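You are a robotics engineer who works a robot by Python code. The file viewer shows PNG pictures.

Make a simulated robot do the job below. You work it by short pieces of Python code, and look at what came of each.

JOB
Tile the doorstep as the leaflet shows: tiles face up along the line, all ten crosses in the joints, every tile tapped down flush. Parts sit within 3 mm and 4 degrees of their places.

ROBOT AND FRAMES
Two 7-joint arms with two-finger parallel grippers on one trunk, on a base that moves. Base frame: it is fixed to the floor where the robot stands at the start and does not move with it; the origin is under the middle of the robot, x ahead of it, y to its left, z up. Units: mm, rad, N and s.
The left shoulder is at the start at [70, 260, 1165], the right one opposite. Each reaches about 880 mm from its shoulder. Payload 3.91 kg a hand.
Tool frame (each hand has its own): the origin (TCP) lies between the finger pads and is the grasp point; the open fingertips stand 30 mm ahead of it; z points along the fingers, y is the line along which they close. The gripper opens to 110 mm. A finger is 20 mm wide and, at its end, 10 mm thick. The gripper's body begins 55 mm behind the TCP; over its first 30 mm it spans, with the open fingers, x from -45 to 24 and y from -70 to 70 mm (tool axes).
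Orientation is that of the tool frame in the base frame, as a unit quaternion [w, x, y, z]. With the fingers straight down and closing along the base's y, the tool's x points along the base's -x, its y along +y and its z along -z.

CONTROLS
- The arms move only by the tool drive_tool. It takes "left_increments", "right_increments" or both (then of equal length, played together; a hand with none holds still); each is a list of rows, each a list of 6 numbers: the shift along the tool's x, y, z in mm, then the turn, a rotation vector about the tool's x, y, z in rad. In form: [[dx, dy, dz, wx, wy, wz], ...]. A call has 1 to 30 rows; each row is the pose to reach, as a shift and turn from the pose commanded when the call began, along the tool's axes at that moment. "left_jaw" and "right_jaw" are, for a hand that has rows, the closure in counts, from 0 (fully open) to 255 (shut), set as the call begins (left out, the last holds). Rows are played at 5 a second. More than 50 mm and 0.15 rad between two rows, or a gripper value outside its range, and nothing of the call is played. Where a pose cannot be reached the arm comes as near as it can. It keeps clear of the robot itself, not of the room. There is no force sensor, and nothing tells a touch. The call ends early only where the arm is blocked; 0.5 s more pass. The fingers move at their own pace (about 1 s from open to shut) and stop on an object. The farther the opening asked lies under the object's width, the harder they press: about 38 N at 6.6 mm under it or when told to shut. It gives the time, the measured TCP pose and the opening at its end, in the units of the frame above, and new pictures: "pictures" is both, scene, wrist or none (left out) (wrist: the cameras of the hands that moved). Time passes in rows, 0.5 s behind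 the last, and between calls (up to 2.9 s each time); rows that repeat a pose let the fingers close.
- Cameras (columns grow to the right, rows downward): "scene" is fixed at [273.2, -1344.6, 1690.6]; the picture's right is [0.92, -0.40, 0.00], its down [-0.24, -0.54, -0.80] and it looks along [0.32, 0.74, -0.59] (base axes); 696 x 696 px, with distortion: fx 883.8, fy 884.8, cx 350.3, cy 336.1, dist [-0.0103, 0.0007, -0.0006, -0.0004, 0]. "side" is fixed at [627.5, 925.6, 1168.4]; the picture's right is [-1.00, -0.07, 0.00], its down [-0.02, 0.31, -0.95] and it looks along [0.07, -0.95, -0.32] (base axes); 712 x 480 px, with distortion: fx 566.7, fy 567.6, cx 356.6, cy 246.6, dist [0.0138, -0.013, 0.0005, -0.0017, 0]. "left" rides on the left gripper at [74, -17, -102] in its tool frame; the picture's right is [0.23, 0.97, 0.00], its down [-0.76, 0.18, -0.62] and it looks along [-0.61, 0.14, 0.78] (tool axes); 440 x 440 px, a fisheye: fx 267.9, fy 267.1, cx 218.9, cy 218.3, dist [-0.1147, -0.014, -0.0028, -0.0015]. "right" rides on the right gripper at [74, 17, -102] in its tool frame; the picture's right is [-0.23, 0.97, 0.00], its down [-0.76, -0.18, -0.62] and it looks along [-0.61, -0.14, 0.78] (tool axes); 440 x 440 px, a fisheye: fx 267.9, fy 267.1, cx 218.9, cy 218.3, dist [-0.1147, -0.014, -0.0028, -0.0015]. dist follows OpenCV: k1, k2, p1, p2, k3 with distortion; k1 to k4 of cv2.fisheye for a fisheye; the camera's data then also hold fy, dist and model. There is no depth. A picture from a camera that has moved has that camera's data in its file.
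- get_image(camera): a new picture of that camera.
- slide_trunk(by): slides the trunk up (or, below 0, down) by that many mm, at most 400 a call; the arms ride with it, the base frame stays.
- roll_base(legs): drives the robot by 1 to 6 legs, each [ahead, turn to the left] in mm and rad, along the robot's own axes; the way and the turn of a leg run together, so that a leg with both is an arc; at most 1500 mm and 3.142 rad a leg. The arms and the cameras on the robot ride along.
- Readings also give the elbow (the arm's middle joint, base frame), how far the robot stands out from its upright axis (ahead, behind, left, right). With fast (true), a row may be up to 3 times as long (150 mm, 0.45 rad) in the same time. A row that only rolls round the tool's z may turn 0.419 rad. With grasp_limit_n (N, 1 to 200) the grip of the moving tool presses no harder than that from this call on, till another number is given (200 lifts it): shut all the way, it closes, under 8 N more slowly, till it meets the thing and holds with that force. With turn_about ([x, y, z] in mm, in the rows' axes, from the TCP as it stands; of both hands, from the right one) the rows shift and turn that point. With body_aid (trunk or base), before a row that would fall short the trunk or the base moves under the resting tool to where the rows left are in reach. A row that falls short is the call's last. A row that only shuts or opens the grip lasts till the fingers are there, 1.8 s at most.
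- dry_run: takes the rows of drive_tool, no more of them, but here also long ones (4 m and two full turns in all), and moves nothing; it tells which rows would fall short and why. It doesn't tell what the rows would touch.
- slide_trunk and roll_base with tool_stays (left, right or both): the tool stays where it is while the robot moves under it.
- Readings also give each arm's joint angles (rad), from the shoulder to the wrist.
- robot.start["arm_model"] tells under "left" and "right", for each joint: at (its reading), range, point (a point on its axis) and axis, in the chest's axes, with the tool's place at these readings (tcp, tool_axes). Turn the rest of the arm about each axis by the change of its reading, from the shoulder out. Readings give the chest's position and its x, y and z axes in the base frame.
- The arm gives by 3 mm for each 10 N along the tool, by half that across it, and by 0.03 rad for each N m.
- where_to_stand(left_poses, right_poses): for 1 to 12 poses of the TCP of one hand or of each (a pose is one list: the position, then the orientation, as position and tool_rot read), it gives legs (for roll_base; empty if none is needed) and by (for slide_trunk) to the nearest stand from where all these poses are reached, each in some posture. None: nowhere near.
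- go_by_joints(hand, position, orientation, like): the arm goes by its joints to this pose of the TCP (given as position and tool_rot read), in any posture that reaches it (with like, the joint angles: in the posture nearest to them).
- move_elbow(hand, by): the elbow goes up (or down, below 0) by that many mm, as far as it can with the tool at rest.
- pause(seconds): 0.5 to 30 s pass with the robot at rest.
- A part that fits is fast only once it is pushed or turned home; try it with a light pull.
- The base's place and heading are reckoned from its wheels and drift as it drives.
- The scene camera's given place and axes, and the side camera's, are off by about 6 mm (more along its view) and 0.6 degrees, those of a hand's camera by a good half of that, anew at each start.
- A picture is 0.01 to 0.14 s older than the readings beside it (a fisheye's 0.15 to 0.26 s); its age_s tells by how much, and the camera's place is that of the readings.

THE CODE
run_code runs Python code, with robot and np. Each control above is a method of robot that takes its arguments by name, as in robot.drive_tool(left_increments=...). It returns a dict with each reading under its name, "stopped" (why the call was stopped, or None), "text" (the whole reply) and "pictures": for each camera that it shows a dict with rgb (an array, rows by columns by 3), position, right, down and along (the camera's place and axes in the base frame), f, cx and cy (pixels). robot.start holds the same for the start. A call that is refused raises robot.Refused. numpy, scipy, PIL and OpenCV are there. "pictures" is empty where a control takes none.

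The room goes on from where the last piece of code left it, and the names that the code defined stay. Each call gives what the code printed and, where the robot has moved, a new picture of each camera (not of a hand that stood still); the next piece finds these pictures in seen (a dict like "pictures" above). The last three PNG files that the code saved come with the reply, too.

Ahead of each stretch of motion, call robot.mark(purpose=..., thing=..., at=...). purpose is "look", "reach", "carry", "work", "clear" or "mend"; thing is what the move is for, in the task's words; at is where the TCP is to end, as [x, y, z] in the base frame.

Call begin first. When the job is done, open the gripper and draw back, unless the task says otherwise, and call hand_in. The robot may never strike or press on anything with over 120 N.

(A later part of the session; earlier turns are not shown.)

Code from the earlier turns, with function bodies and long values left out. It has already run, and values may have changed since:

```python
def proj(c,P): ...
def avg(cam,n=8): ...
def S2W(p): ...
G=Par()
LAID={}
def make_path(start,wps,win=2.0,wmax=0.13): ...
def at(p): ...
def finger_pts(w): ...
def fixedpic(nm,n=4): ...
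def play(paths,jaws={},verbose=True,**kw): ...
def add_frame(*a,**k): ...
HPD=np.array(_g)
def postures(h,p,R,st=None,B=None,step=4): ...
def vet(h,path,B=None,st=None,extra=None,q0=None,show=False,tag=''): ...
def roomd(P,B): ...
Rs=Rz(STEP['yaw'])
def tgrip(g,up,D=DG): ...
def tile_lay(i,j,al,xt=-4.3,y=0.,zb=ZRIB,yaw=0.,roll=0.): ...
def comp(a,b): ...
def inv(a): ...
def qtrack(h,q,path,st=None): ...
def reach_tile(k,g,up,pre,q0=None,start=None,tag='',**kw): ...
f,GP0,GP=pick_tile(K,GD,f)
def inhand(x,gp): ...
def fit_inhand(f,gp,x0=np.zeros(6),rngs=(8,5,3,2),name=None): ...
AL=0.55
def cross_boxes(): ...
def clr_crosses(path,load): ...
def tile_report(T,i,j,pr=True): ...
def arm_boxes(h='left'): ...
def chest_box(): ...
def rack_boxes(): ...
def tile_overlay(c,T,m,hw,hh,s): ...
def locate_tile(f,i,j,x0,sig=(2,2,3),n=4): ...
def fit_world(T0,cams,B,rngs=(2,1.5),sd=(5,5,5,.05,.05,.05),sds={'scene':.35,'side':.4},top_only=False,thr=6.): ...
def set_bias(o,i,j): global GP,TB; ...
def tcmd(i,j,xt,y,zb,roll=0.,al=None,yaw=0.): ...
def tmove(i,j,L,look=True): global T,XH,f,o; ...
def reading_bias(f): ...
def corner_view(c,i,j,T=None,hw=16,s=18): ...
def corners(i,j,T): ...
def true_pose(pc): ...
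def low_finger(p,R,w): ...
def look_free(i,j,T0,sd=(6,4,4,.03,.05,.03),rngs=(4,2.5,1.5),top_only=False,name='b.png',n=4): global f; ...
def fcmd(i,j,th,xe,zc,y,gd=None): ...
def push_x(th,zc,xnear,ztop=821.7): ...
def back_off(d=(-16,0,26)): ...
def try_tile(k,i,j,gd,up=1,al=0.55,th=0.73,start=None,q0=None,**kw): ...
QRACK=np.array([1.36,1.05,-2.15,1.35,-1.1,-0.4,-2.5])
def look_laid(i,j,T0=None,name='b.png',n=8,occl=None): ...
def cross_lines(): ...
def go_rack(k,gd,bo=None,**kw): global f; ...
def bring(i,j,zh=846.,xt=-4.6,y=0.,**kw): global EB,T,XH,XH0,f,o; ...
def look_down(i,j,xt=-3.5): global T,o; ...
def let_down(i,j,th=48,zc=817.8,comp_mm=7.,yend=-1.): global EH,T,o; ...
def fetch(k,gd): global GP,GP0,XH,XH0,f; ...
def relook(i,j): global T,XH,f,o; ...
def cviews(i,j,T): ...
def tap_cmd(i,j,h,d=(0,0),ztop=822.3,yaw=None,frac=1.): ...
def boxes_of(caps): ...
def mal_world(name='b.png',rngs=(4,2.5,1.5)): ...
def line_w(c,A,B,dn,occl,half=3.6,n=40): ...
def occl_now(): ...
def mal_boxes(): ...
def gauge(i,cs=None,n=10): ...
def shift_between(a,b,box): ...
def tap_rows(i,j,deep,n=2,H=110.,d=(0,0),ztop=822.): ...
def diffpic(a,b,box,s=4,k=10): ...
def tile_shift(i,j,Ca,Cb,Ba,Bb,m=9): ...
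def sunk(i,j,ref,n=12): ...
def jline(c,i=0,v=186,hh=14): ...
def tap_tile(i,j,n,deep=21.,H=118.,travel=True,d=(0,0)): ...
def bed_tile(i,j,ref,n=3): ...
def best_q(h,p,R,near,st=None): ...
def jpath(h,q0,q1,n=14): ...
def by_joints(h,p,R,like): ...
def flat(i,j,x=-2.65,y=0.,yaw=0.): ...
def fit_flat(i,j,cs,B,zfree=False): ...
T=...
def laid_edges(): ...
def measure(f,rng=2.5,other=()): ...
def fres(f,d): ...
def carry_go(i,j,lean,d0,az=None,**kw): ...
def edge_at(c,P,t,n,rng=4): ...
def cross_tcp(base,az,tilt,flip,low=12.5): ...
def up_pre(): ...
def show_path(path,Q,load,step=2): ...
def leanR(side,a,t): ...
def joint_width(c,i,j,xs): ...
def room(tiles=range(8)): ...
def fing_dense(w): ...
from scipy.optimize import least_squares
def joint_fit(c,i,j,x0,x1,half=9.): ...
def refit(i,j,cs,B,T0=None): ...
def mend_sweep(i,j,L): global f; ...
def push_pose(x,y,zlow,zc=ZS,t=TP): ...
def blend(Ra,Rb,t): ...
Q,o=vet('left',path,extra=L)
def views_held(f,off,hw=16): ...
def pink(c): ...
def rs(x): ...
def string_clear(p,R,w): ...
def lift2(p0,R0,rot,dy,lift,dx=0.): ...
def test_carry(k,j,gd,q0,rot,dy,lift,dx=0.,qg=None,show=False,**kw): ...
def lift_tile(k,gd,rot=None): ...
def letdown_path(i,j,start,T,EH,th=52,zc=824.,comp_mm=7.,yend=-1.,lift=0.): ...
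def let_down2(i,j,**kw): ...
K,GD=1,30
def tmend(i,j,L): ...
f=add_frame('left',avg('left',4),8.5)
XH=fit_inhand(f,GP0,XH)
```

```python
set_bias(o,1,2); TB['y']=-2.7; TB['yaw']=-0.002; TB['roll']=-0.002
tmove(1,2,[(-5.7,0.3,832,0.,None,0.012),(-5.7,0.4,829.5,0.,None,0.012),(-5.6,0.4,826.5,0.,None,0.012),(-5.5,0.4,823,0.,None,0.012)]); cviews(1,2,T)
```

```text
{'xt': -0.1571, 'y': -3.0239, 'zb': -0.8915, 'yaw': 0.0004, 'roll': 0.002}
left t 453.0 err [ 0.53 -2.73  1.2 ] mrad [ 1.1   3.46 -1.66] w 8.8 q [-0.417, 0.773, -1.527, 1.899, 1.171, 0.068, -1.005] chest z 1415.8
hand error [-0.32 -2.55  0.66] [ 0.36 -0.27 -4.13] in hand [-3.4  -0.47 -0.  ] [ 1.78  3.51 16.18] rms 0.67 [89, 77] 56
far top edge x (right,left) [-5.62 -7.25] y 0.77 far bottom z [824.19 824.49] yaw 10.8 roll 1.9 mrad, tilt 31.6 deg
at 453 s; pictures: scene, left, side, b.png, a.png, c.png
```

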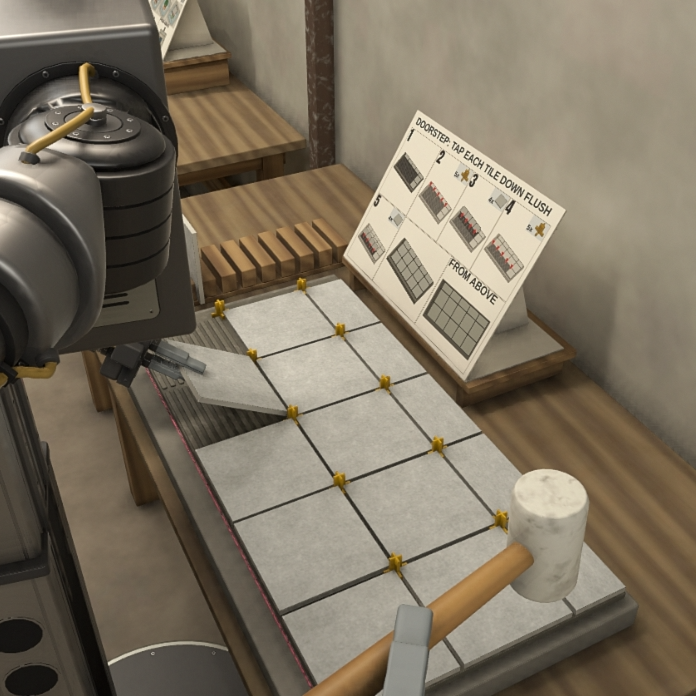

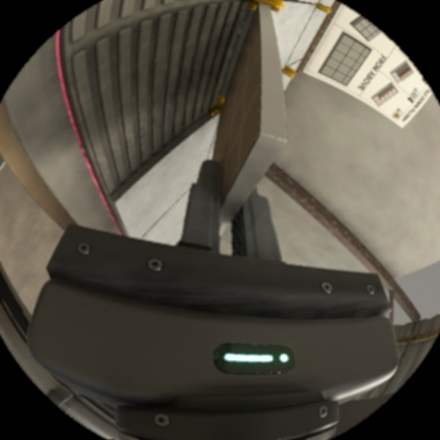

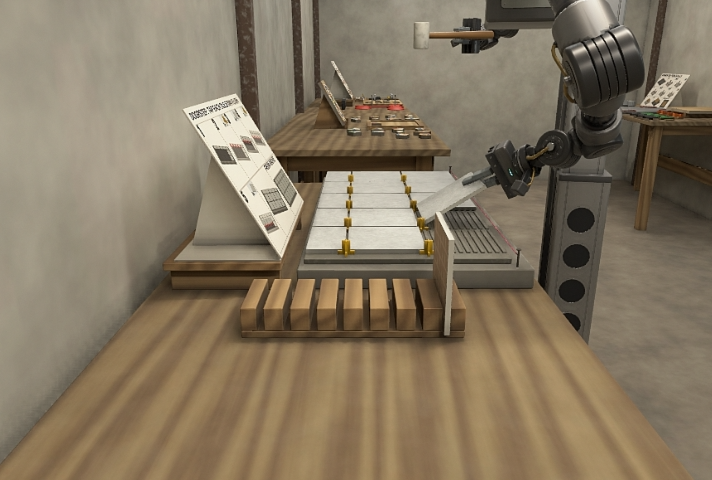

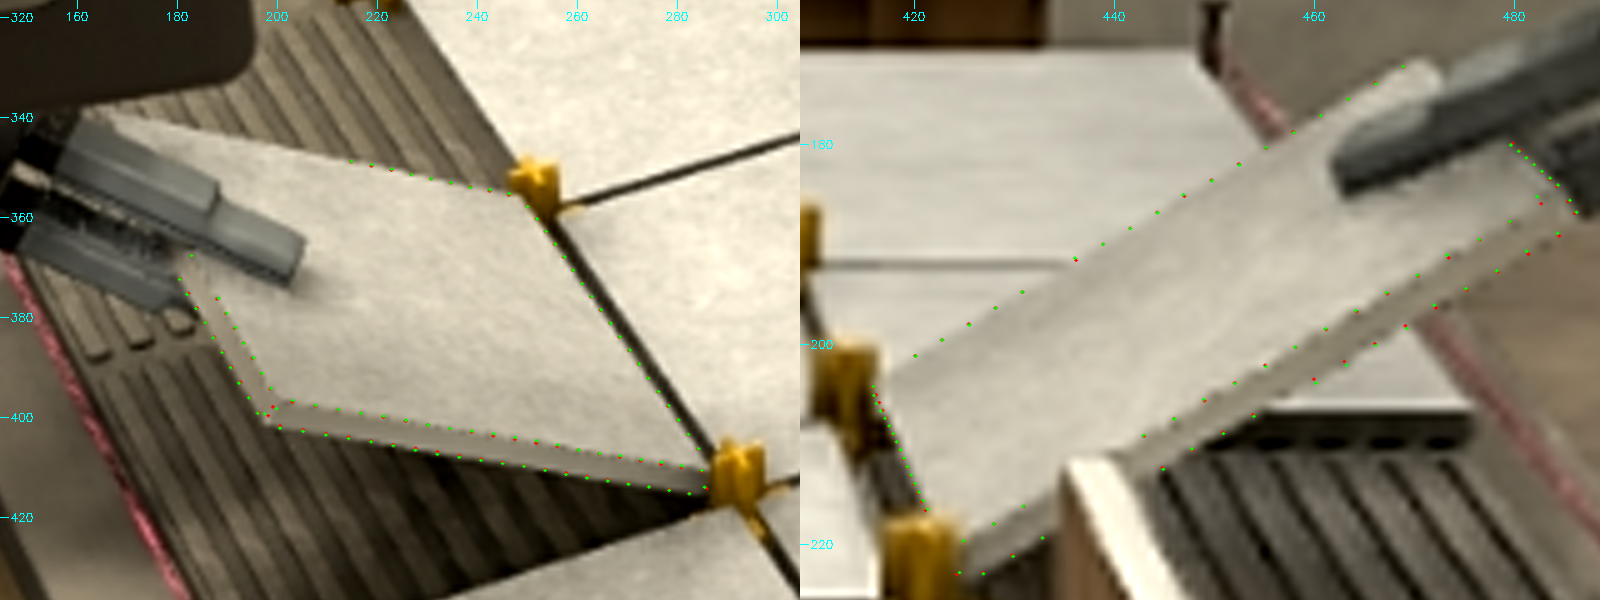

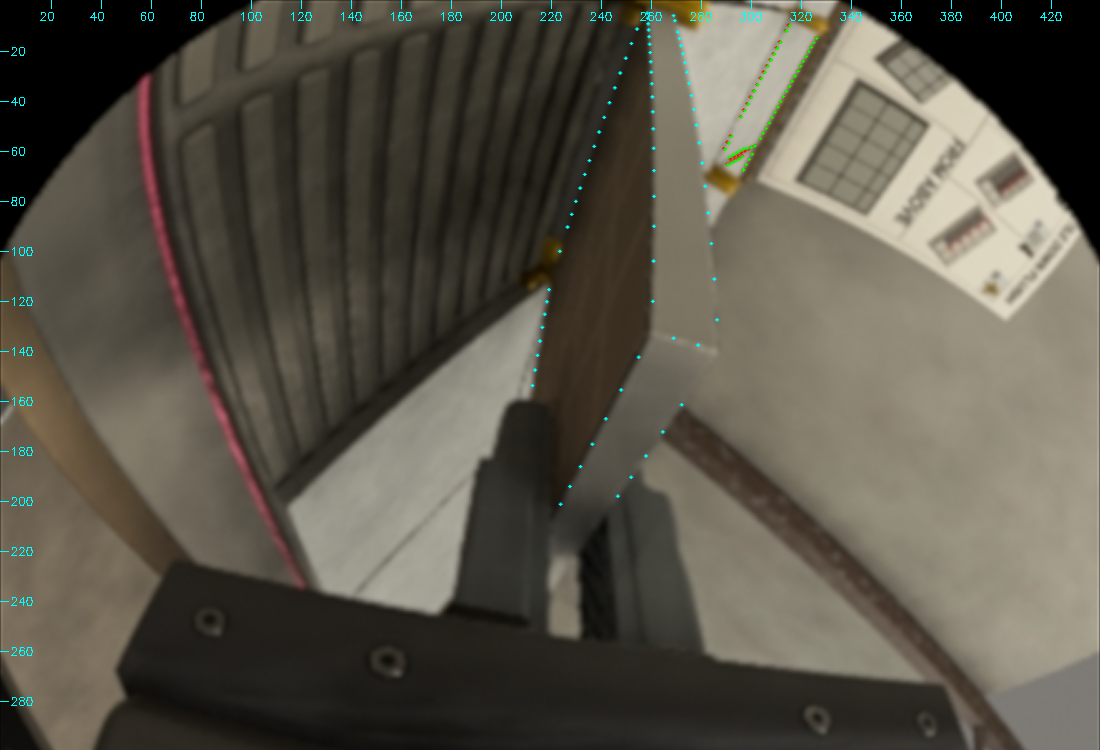

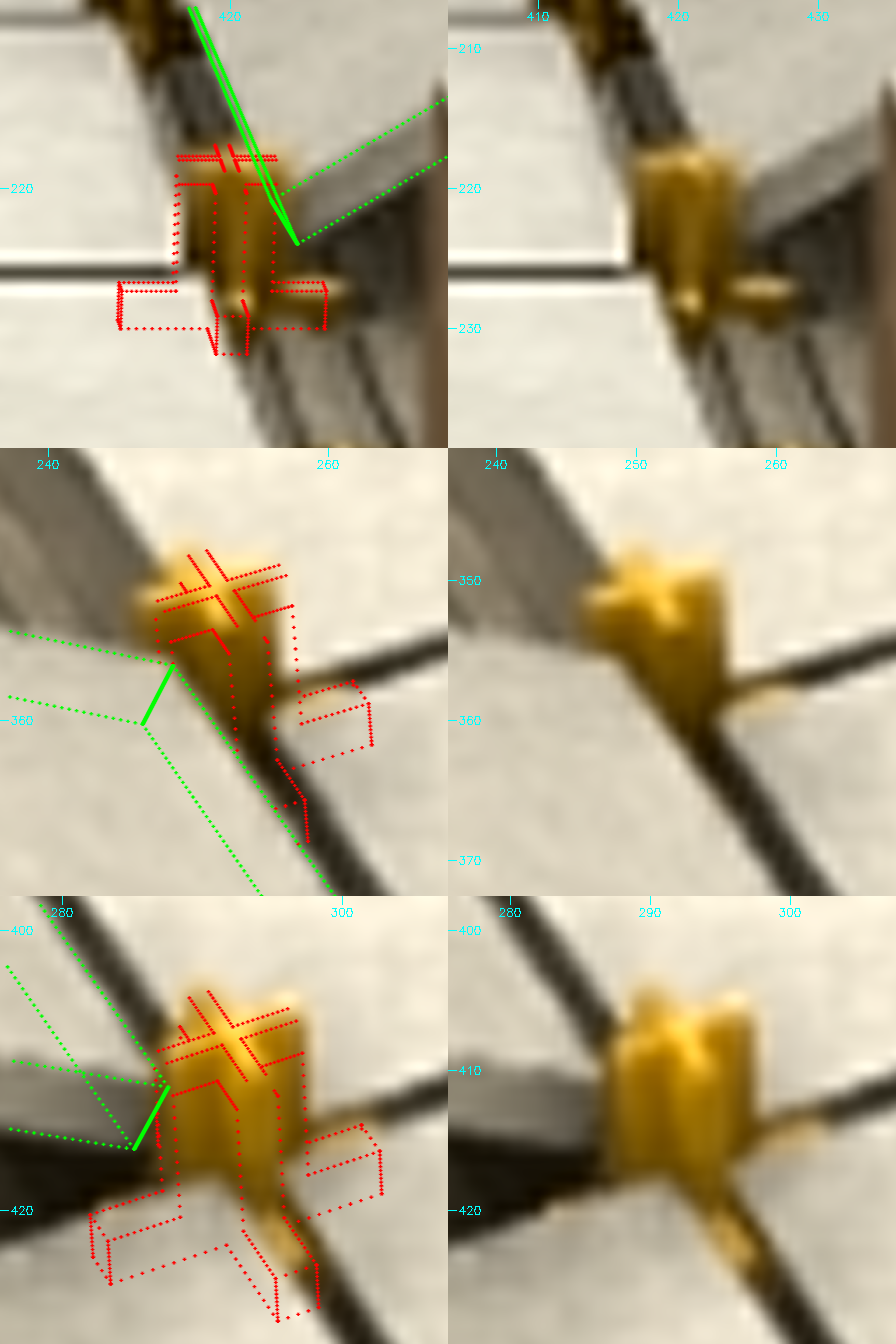

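```python
set_bias(o,1,2); TB['zb']-=0.4; TB['y']=-2.55
tmove(1,2,[(-5.9,0.5,821,0.,None,0.011),(-5.5,0.5,818,0.,None,0.011),(-5.0,0.5,816,0.,None,0.010),(-4.1,0.5,815.6,0.,None,0.006),(-3.3,0.5,815.3,0.,None,0.002),(-2.9,0.5,815.0,0.,None,0.0)]); cviews(1,2,T)
```

```text
{'xt': -1.1315, 'y': -2.3526, 'zb': 0.5115, 'yaw': -0.0032, 'roll': -0.0001}
left t 454.3 err [-0.46 -0.56  1.02] mrad [ 2.9  -3.95  0.32] w 8.8 q [-0.403, 0.77, -1.52, 1.857, 1.155, 0.08, -0.972] chest z 1415.9
hand error [-0.35 -2.28  0.4 ] [-1.79  0.    0.02] in hand [-3.78 -0.84  0.04] [ 2.5  -0.79  8.98] rms 0.79 [86, 72] 51
far top edge x (right,left) [-3.05 -2.7 ] y 0.01 far bottom z [816.14 815.35] yaw -2.4 roll -5.3 mrad, tilt 31.4 deg
at 454 s; pictures: scene, left, side, b.png, a.png, c.png
```

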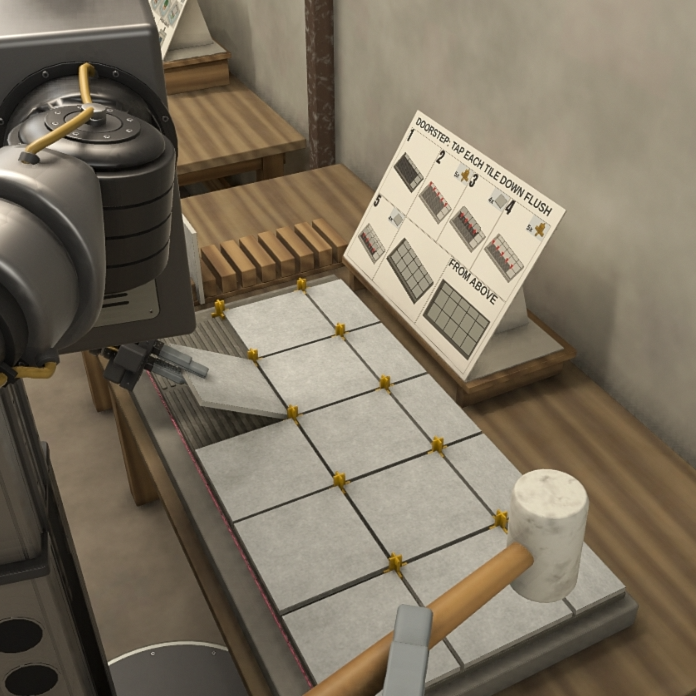

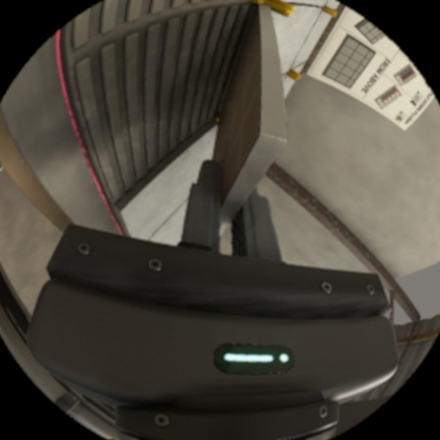

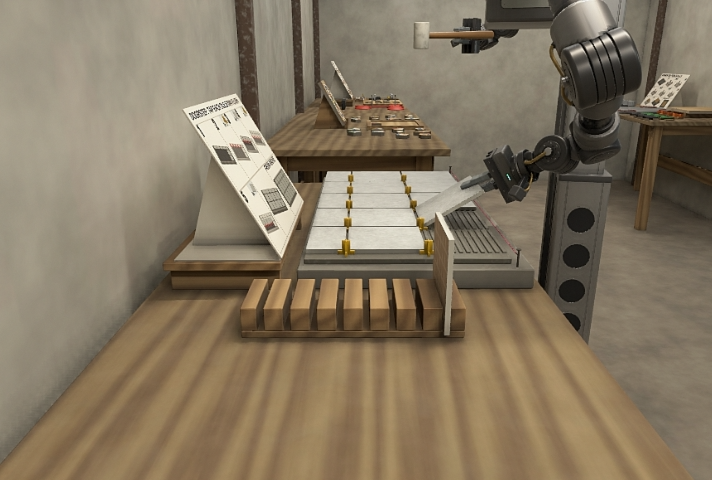

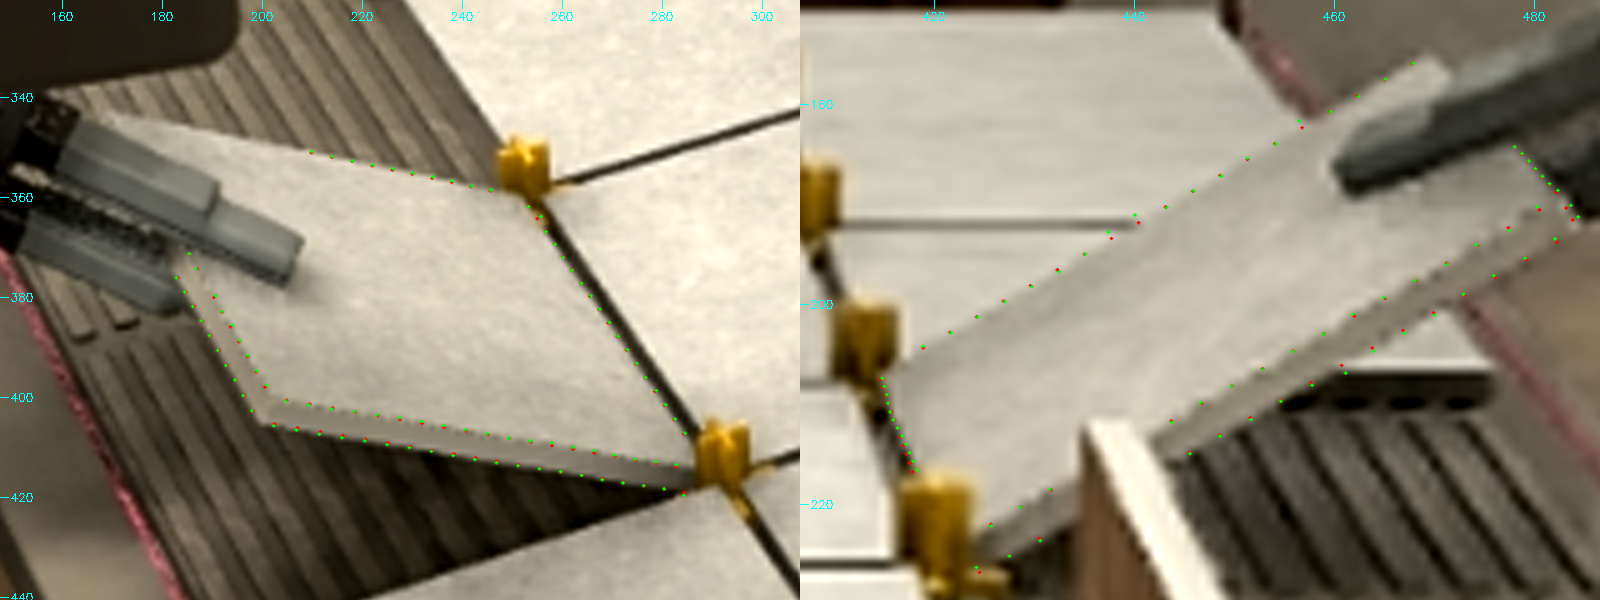

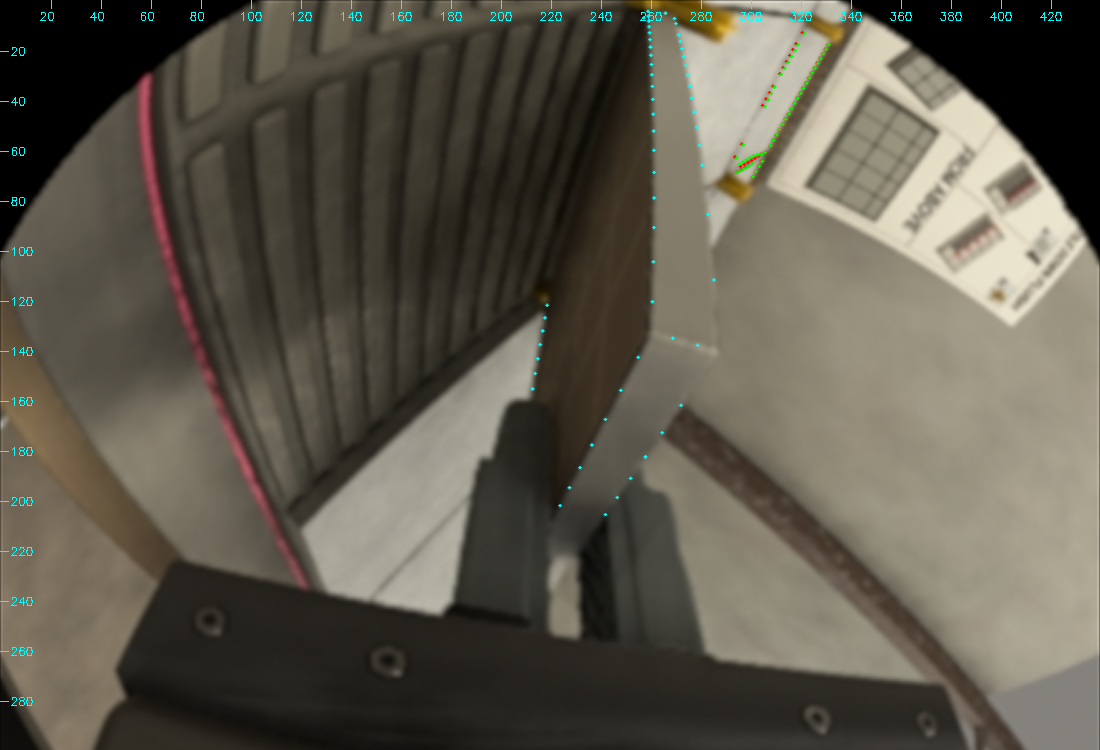

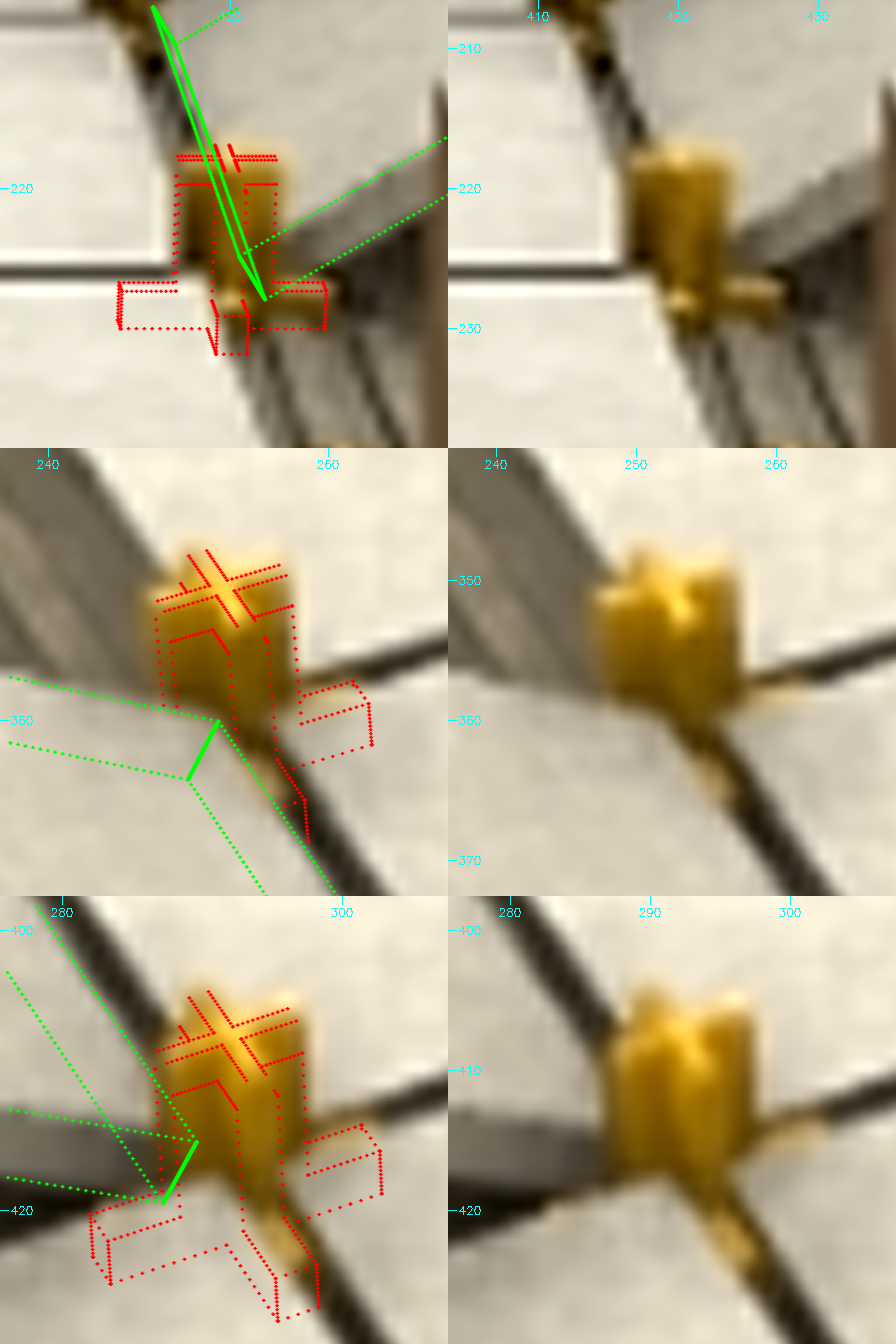

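```python
EH=np.array([-0.6,-2.5,-0.6,-0.002,-0.002,-0.001])
let_down2(1,2,th=52,zc=824.6,yend=-3.); cviews(1,2,T)
```

```text
after opening: lowest 818.0 corner -124.42148063264409 1.2251385891579503 to -160.9453368398625
string [ 5.1  5.4  8.1 11.8 15.4 14.2  8.6  2.7  5.6  7.5]
left 15 rows: joint margin 0.31@0, chest 136@5, arm-room 138@5, hand-room 49@5, load-room -2@5, miss 0.0 mm 0.000 rad end q [-0.34  0.87 -1.54  2.07  0.97 -0.28 -0.84] max dq 0.11
dry: every row is in reach
left t 458.5 err [ 2.38 -1.31 -0.23] mrad [ 0.3  -5.41  1.31] w 109.9 q [-0.333, 0.867, -1.546, 2.065, 0.976, -0.283, -0.843] chest z 1416.3
rms 0.48 [55, 53]
far top edge x (right,left) [-1.79 -2.71] y 1.20 far bottom z [813.55 814.26] yaw 6.1 roll 4.7 mrad, tilt 0.2 deg
local [ 0.76 -2.24 -1.21] [-2.41 -6.   -3.06] sd [0.52 0.42 0.37] rms 0.81 n 148
(np.float64(823.771234334807), array([-314.7 ,  385.25,  829.96]))
at 459 s; pictures: scene, left, side, b.png, c.png
```

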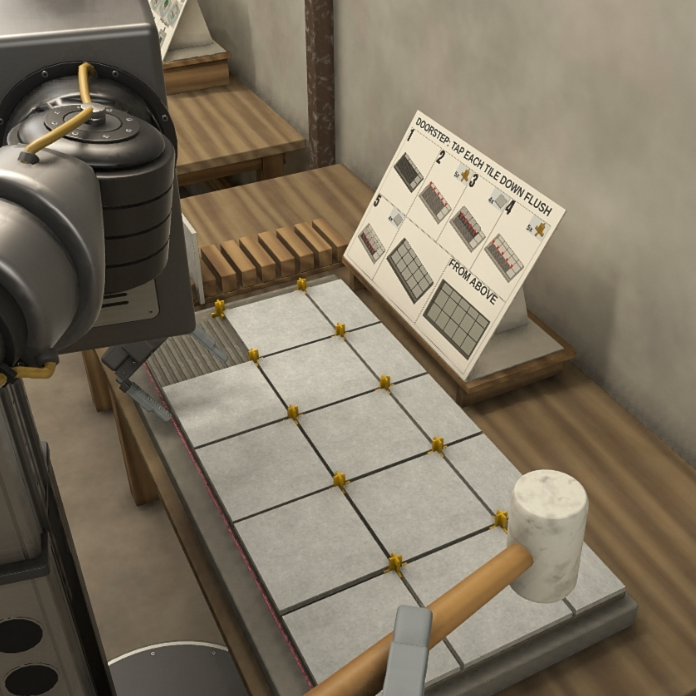

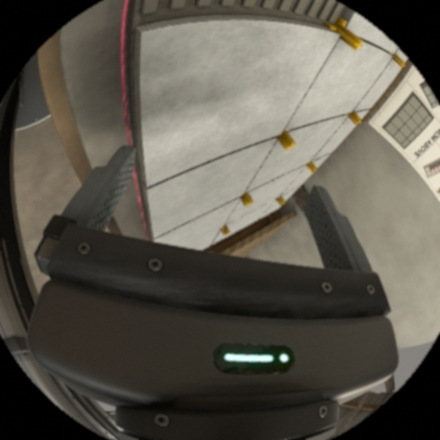

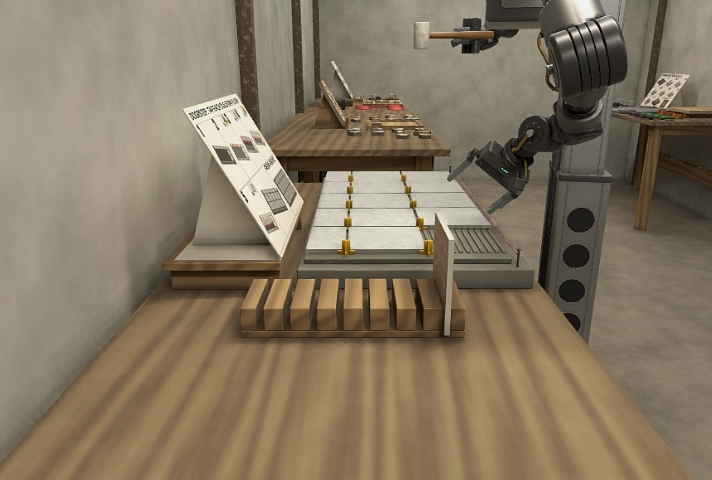

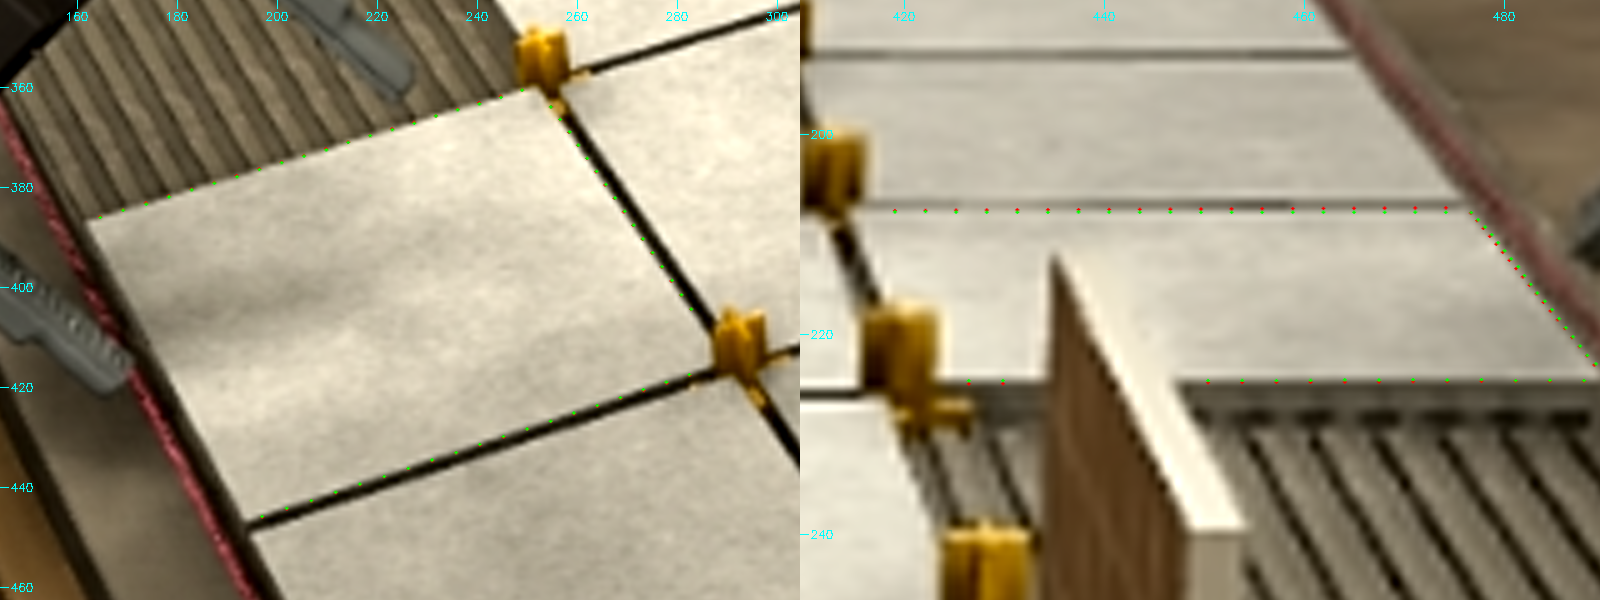

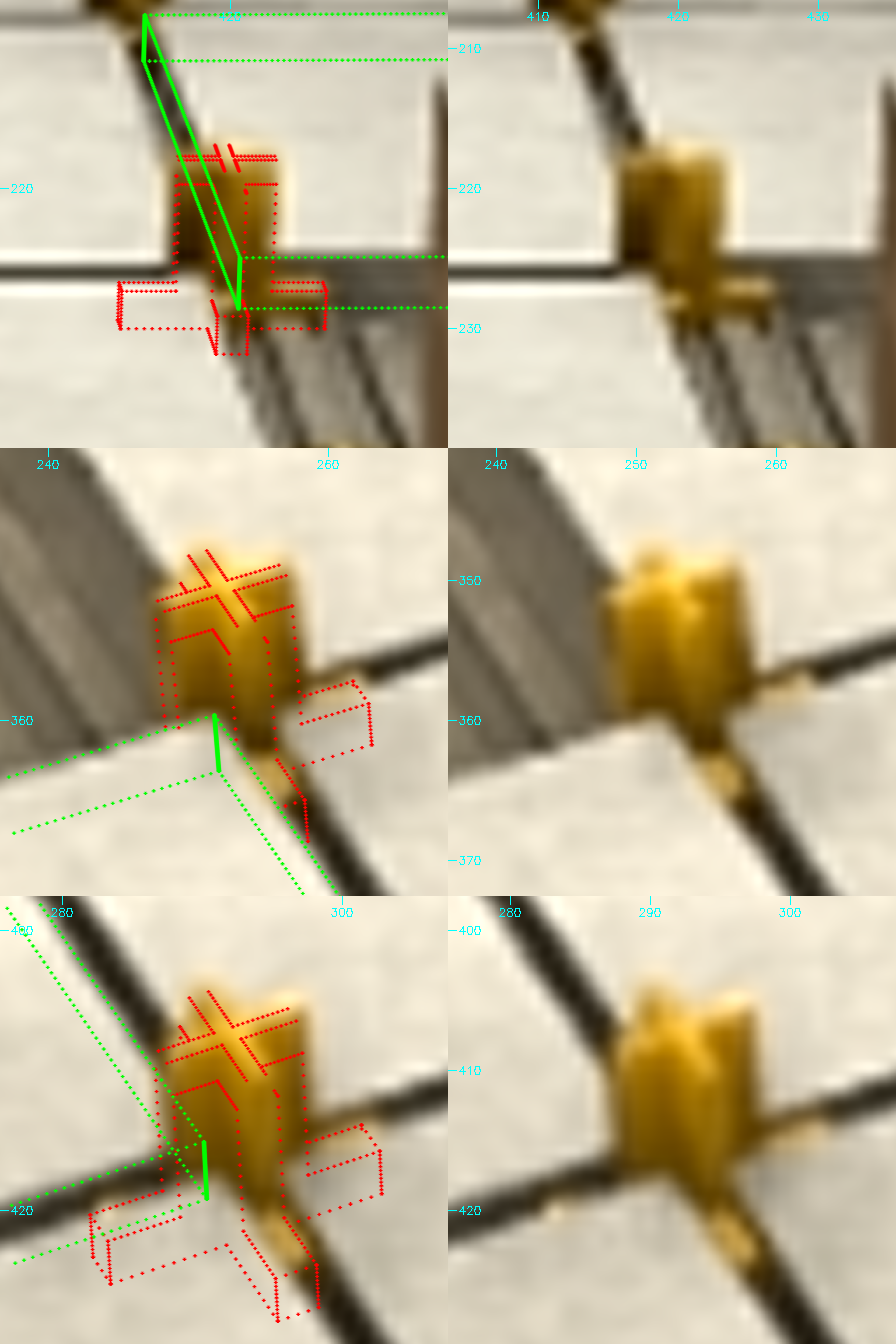

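```python
LAID[1,2]=T
c=fixedpic('side',4); s=least_squares(lambda x:np.r_[proj(c,S2W([-315.4,x[0],x[1]]))[0]-[518.1,249.3],proj(c,S2W([-315.4,x[0],800]))[0]-[516.7,266.2]],[650,835]); print(s.x,s.fun)
NAIL=(S2W([-315.4,s.x[0],(s.x[1]+800)/2]),Rs,np.array([5,5,(s.x[1]-800)/2+1]))
_room2=room
def room(tiles=range(8)): return _room2(tiles)+[NAIL]
bo=back_off((-6,0,36)); e_=G.v[f['key']]; print([round(string_clear(p+e_[:3],R,110),1) for p,R in bo])
K=0; Qb,ob=vet('left',bo,extra=finger_pts(110))
path,Q,pg,Rg=reach_tile(K,np.radians(30),1,[],qg=QRACK,ntry=1,extraB=cross_lines(),start=bo[-1],q0=Qb[-1]); show_path(path,Q,finger_pts(60))
qg=qtrack('left',Q[-1],make_path(path[-1],[(pg,Rg,20)]))[0][-1]
postures('left',*comp(tile_lay(1,3,AL,zb=846),tgrip(np.radians(30),1)),B=room([]),step=3)
```

```text
[657.42 832.97] [ 0.04  0.   -0.15  0.08]
[np.float64(11.6), np.float64(30.2), np.float64(40.1)]
left 3 rows: joint margin 0.31@2, chest 149@0, arm-room 172@0, hand-room 85@0, load-room 19@0, miss 0.0 mm 0.000 rad end q [-0.38  0.9  -1.56  2.2   1.03 -0.3  -0.96] max dq 0.08
cost 0.27 left 27 rows: joint margin 0.31@0, chest 153@0, arm-room 162@17, hand-room 68@19, load-room 21@26, miss 0.0 mm 0.000 rad end q [ 0.49  1.52 -1.4   2.01 -1.09 -0.82 -2.42] max dq 0.12
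[[  -0.37    0.91   -1.56    2.2     1.02   -0.3    -0.97  436.5  -328.48  924.22  111.12   54.4   137.58]
 [  -0.3     0.99   -1.58    2.19    0.91   -0.35   -1.07  441.75 -311.28  915.13   99.24   44.66  126.52]
 [  -0.22    1.08   -1.6     2.19    0.77   -0.4    -1.18  447.07 -288.68  906.38   92.26   36.54  113.34]
 [  -0.14    1.17   -1.61    2.19    0.62   -0.44   -1.29  451.84 -263.24  900.     93.95   32.09  102.4 ]
 [  -0.05    1.24   -1.62    2.19    0.45   -0.48   -1.41  456.17 -235.29  896.14   95.89   29.41   96.28]
 [   0.03    1.31   -1.62    2.19    0.26   -0.52   -1.52  460.02 -204.65  894.58  101.11   30.37   96.17]
 [   0.11    1.37   -1.61    2.18    0.07   -0.55   -1.63  463.48 -171.16  895.43  107.55   34.68   83.64]
 [   0.18    1.42   -1.59    2.18   -0.13   -0.58   -1.75  467.03 -134.63  899.83  105.9    43.01   67.03]
 [   0.25    1.47   -1.56    2.17   -0.35   -0.62   -1.87  470.88  -95.76  908.44   82.97   55.72   65.32]
 [   0.32    1.5    -1.53    2.16   -0.57   -0.65   -1.99  475.6   -54.59  921.92   69.26   51.24   85.37]
 [   0.38    1.53   -1.49    2.15   -0.79   -0.68   -2.11  483.88  -11.24  941.22   71.99   25.34  119.62]
 [   0.45    1.56   -1.43    2.13   -1.02   -0.73   -2.24  509.74   35.98  970.18   89.41   15.89  166.36]
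 [   0.51    1.56   -1.38    2.07   -1.15   -0.8    -2.37  547.18   74.61  991.46  105.01   44.37  208.48]
 [   0.49    1.52   -1.4     2.01   -1.09   -0.82   -2.42  549.84   77.19  972.03   85.16   31.88  200.12]]
[-0.77 -0.1   1.11  1.78 -1.46  0.19 -1.45] elbow [ 140. -255. 1136.] mg 0.01 chest 20 room 159
[-0.89 -0.04  0.92  1.81 -1.24  0.28 -1.4 ] elbow [ 115. -230. 1164.] mg 0.23 chest 32 room 159
[-0.99  0.05  0.75  1.83 -1.02  0.34 -1.35] elbow [  99. -200. 1191.] mg 0.16 chest 45 room 159
[-1.07  0.14  0.58  1.85 -0.8   0.39 -1.28] elbow [  92. -167. 1216.] mg 0.08 chest 59 room 159
[-1.13  0.25  0.43  1.87 -0.58  0.43 -1.22] elbow [  92. -132. 1238.] mg 0.02 chest 75 room 159
[-1.12  0.85 -0.46  1.87  0.58  0.43 -0.85] elbow [ 209.   25. 1280.] mg 0.03 chest 151 room 159
[-1.01  0.95 -0.72  1.85  0.8   0.39 -0.79] elbow [ 245.   41. 1272.] mg 0.14 chest 161 room 159
[-0.83  1.03 -1.04  1.83  1.02  0.34 -0.72] elbow [ 284.   50. 1258.] mg 0.32 chest 167 room 159
[-0.58  1.07 -1.43  1.81  1.24  0.28 -0.67] elbow [ 324.   52. 1239.] mg 0.23 chest 170 room 159
[-0.3   1.05 -1.85  1.78  1.46  0.19 -0.62] elbow [ 362.   44. 1217.] mg 0.01 chest 168 room 159
[ 2.19  2.16  2.33  1.85  0.88  0.38 -0.76] elbow [ 258.   45. 1268.] mg 0.24 chest 163 room 159
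[ 2.39  2.09  1.98  1.82  1.09  0.32 -0.7 ] elbow [ 297.   52. 1252.] mg 0.37 chest 168 room 159
[ 2.66  2.07  1.57  1.8   1.31  0.25 -0.65] elbow [ 337.   50. 1232.] mg 0.15 chest 170 room 159
at 459 s; pictures: none, as the robot has not moved
```

```python
QL3=np.array([-0.7,1.05,-1.25,1.82,1.12,.3,-.7])
for L_ in[(-0.45,-60,100,0),(-0.45,-120,106,-20),(-0.4,-40,100,-30)]:
    _=test_carry(0,3,30,qg,*L_,qg=QL3,show=True)
```

```text
cost 0.32 left 32 rows: joint margin 0.02@29, chest 169@31, arm-room 159@31, hand-room 83@31, load-room -21@1, miss 0.0 mm 0.000 rad end q [-0.33  1.06 -1.81  1.78  1.44  0.2  -0.62] max dq 0.21
   twist 0.49 room 38 crosses 39
[[   0.43    1.43   -1.44    1.88   -0.93   -0.84   -2.52  549.84   77.19  923.43  -22.3    96.32    0.  ]
 [   0.47    1.51   -1.41    1.98   -1.03   -0.81   -2.47  549.88   76.58  959.58    1.46   93.72    0.01]
 [   0.53    1.7    -1.36    2.12   -0.96   -0.57   -2.55  551.05   59.75 1016.62   45.82   68.49    0.2 ]
 [   0.56    1.79   -1.36    2.18   -0.86   -0.33   -2.58  548.23   21.08 1036.99   59.04   77.32    0.42]
 [   0.55    1.82   -1.42    2.2    -0.8    -0.23   -2.39  516.01    7.33 1033.68   62.2    72.7     0.48]
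 [   0.53    1.84   -1.5     2.21   -0.74   -0.15   -2.18  482.7    -6.6  1029.65   65.6    78.73    0.49]
 [   0.52    1.85   -1.58    2.21   -0.65   -0.06   -1.99  457.75  -29.41 1025.85   39.47   88.05    0.49]
 [   0.51    1.83   -1.68    2.21   -0.51    0.04   -1.81  445.2   -60.96 1019.35   41.56   95.39    0.49]
 [   0.51    1.79   -1.81    2.19   -0.3     0.12   -1.66  443.62  -94.91 1009.68   41.16  105.61    0.48]
 [   0.5     1.73   -1.96    2.17   -0.02    0.19   -1.5   446.05 -124.44  997.91   40.82   82.31    0.44]
 [   0.45    1.63   -2.11    2.13    0.31    0.24   -1.34  447.98 -147.06  985.62   40.59   61.93    0.38]
 [   0.34    1.49   -2.22    2.08    0.69    0.25   -1.17  447.87 -162.57  974.75   41.36   47.66    0.3 ]
 [   0.18    1.35   -2.26    2.03    1.06    0.24   -1.    445.78 -172.41  967.58   45.47   40.03    0.2 ]
 [   0.01    1.21   -2.22    1.98    1.36    0.21   -0.84  441.62 -176.24  965.08   53.77   39.04    0.1 ]
 [  -0.33    1.14   -1.84    1.93    1.43    0.23   -0.72  435.22 -174.72  961.06   58.59   40.25    0.01]
 [  -0.33    1.07   -1.81    1.8     1.44    0.21   -0.64  434.2  -174.33  931.8    30.47   12.09    0.  ]]
cost 0.34 left 32 rows: joint margin 0.03@29, chest 169@31, arm-room 159@31, hand-room 83@31, load-room -21@1, miss 0.0 mm 0.000 rad end q [-0.34  1.06 -1.8   1.78  1.43  0.21 -0.62] max dq 0.24
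   twist 0.49 room 41 crosses 41
[[   0.43    1.43   -1.44    1.88   -0.93   -0.84   -2.52  549.84   77.19  923.54  -22.41   96.32    0.  ]
 [   0.47    1.51   -1.41    1.99   -1.03   -0.81   -2.46  549.57   75.86  961.21    3.04   92.9     0.01]
 [   0.53    1.69   -1.35    2.19   -1.02   -0.61   -2.47  545.54   44.62 1020.73   50.33   61.88    0.2 ]
 [   0.57    1.73   -1.32    2.36   -1.     -0.47   -2.37  538.38  -29.57 1042.31   72.07   62.13    0.4 ]
 [   0.57    1.74   -1.34    2.33   -0.94   -0.35   -2.2   529.03  -38.28 1038.57   60.42   55.24    0.47]
 [   0.55    1.76   -1.37    2.27   -0.88   -0.24   -2.02  518.08  -37.59 1032.47   51.04   54.37    0.48]
 [   0.55    1.77   -1.42    2.24   -0.81   -0.12   -1.83  506.79  -46.92 1028.33   42.11   57.68    0.49]
 [   0.53    1.77   -1.49    2.21   -0.68   -0.     -1.65  496.86  -68.83 1022.6    41.76   66.07    0.48]
 [   0.51    1.75   -1.61    2.2    -0.46    0.1    -1.51  488.5  -101.28 1012.56   41.5    89.79    0.46]
 [   0.46    1.7    -1.77    2.17   -0.14    0.17   -1.41  482.84 -134.86  998.93   41.25   59.55    0.44]
 [   0.39    1.61   -1.93    2.14    0.22    0.21   -1.3   478.05 -160.1   985.94   42.31   46.64    0.39]
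 [   0.28    1.5    -2.04    2.1     0.59    0.23   -1.17  471.83 -175.71  976.67   45.87   41.72    0.3 ]
 [   0.13    1.38   -2.1     2.06    0.94    0.24   -1.01  463.23 -183.43  970.81   51.68   40.99    0.2 ]
 [  -0.04    1.24   -2.09    2.      1.27    0.23   -0.86  451.5  -182.72  967.14   57.85   41.5     0.09]
 [  -0.34    1.14   -1.83    1.93    1.41    0.23   -0.73  436.66 -175.64  961.79   59.53   41.15    0.01]
 [  -0.34    1.07   -1.8     1.8     1.43    0.21   -0.64  434.2  -174.33  931.98   30.65   12.27    0.  ]]
cost 0.31 left 32 rows: joint margin 0.01@29, chest 169@31, arm-room 159@31, hand-room 83@31, load-room -21@1, miss 0.0 mm 0.000 rad end q [-0.32  1.06 -1.83  1.78  1.45  0.2  -0.62] max dq 0.30
   twist 0.49 room 29 crosses 40
[[   0.43    1.43   -1.44    1.88   -0.93   -0.84   -2.52  549.84   77.19  923.41  -22.28   96.32    0.  ]
 [   0.47    1.51   -1.41    1.98   -1.03   -0.82   -2.47  549.34   76.73  959.53    1.48   94.06    0.01]
 [   0.51    1.72   -1.38    2.14   -0.92   -0.59   -2.57  539.22   63.17 1017.28   46.99   72.45    0.19]
 [   0.52    1.85   -1.45    2.21   -0.74   -0.36   -2.62  514.48   33.08 1036.18   59.54   85.16    0.4 ]
 [   0.5     1.87   -1.53    2.21   -0.67   -0.25   -2.45  477.28   15.13 1030.68   80.37   90.76    0.47]
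 [   0.49    1.88   -1.61    2.21   -0.61   -0.15   -2.26  442.87   -4.33 1026.87   49.77  104.89    0.49]
 [   0.48    1.87   -1.7     2.22   -0.53   -0.04   -2.07  418.09  -30.96 1023.35   28.55  114.36    0.49]
 [   0.48    1.85   -1.81    2.21   -0.38    0.05   -1.89  408.04  -65.37 1016.66   49.36  118.52    0.49]
 [   0.49    1.8    -1.94    2.2    -0.17    0.13   -1.73  410.52 -100.23 1007.39   43.2   116.22    0.48]
 [   0.49    1.72   -2.09    2.18    0.1     0.18   -1.56  417.96 -128.75  997.02   40.83   94.67    0.44]
 [   0.44    1.61   -2.22    2.15    0.42    0.22   -1.38  425.5  -149.91  986.34   40.6    74.51    0.39]
 [   0.34    1.47   -2.31    2.1     0.78    0.23   -1.2   431.36 -163.81  976.16   40.78   57.5     0.31]
 [   0.19    1.33   -2.32    2.04    1.12    0.22   -1.02  435.24 -172.28  968.66   44.07   44.93    0.22]
 [   0.03    1.2    -2.27    1.98    1.4     0.2    -0.85  436.53 -175.75  965.56   52.6    39.85    0.11]
 [  -0.31    1.14   -1.87    1.93    1.44    0.22   -0.72  434.6  -174.64  961.06   58.37   40.07    0.01]
 [  -0.32    1.07   -1.84    1.8     1.45    0.2    -0.63  434.2  -174.33  931.78   30.45   12.07    0.  ]]
at 459 s; pictures: none, as the robot has not moved
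```

```python
EHs=EH.copy(); EH=np.zeros(6); GDs=GD
for gd in(30,38):
    GD=gd; gp=tgrip(np.radians(gd),1)
    path,Q,pg,Rg=reach_tile(0,np.radians(gd),1,[],qg=QRACK,ntry=1,extraB=cross_lines(),start=bo[-1],q0=Qb[-1]); qg=qtrack('left',Q[-1],make_path(path[-1],[(pg,Rg,20)]))[0][-1]
    p2,Q2=test_carry(0,3,gd,qg,-0.45,-60,100,0,qg=QL3)
    Tn=tile_lay(1,3,AL,xt=-2.5,y=.3,zb=815.1); stp=comp(Tn,gp); q1=qtrack('left',Q2[-1],make_path(p2[-1],[(*stp,10)]))[0][-1]
    pl=letdown_path(1,3,stp,Tn,EH,th=52); Ql,ol=vet('left',pl,q0=q1,extra=finger_pts(110),B=room([])); print('nail',min(roomd(np.vstack([HPD,finger_pts(110)])@R.T+p,[NAIL]).min() for p,R in pl))
EH=EHs; GD=GDs
```

```text
cost 0.27 left 27 rows: joint margin 0.31@0, chest 153@0, arm-room 162@17, hand-room 68@19, load-room 21@26, miss 0.0 mm 0.000 rad end q [ 0.49  1.52 -1.4   2.01 -1.09 -0.82 -2.42] max dq 0.12
cost 0.32 left 32 rows: joint margin 0.02@29, chest 169@31, arm-room 159@31, hand-room 83@31, load-room -21@1, miss 0.0 mm 0.000 rad end q [-0.33  1.06 -1.81  1.78  1.44  0.2  -0.62] max dq 0.21
   twist 0.49 room 38 crosses 39
after opening: lowest 820.5 corner -127.03099148124863 0.8773502691896056 to -160.54229628927555
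string [ 4.9  5.7  8.5 11.6 14.6 13.2  7.9  2.1  5.   6.8]
left 15 rows: joint margin 0.04@0, chest 163@5, arm-room 125@5, hand-room 48@5, load-room -0@5, miss 0.0 mm 0.000 rad end q [-0.2   1.15 -1.85  1.87  1.1  -0.   -0.44] max dq 0.10
nail 48.385338812566154
cost 0.46 left 27 rows: joint margin 0.01@24, chest 153@0, arm-room 153@26, hand-room 70@19, load-room 20@26, miss 0.0 mm 0.000 rad end q [ 0.59  1.4  -1.5   1.99 -1.38 -0.95 -2.14] max dq 0.13
cost 0.35 left 32 rows: joint margin 0.01@31, chest 170@31, arm-room 144@31, hand-room 71@31, load-room -21@1, miss 0.0 mm 0.000 rad end q [-0.17  1.07 -2.    1.7   1.46  0.28 -0.51] max dq 0.20
   twist 0.49 room 30 crosses 38
after opening: lowest 819.9 corner -126.04494904152159 -2.7578912350268183 to -160.54229628927555
string [ 5.7  5.9  7.7 10.4 13.1 13.5  8.1  2.1  4.9  6.7]
left 15 rows: joint margin 0.01@0, chest 164@5, arm-room 110@5, hand-room 39@5, load-room -1@5, miss 0.0 mm 0.000 rad end q [-0.03  1.15 -2.05  1.77  1.13  0.14 -0.31] max dq 0.11
nail 39.36332851989525
at 459 s; pictures: none, as the robot has not moved
```

```python
K,GD=0,30
go_rack(K,GD,bo)
```

```text
cost 0.27 left 27 rows: joint margin 0.31@0, chest 153@0, arm-room 163@17, hand-room 69@19, load-room 21@26, miss 0.0 mm 0.000 rad end q [ 0.47  1.52 -1.38  2.01 -1.09 -0.82 -2.42] max dq 0.12
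dry: every row is in reach
[44. 38. 30. 31. 35. 39. 42. 40. 38. 37. 37. 38. 39. 42. 46. 51. 57. 64. 69. 53. 41. 36. 24. 35. 38. 26. 20.]
left t 465.5 err [-0.52 -0.9  -3.17] mrad [-0.04 -2.97 -3.16] w 25.6 q [0.426, 1.517, -1.337, 2.011, -1.086, -0.827, -2.426] chest z 1415.9
local [ 1.16 -0.91  0.73] [-0.08 -1.87 -2.11] sd [0.27 0.66 0.9 ] rms 0.44 n 28
at 465 s; pictures: scene, left, side, a.png
```

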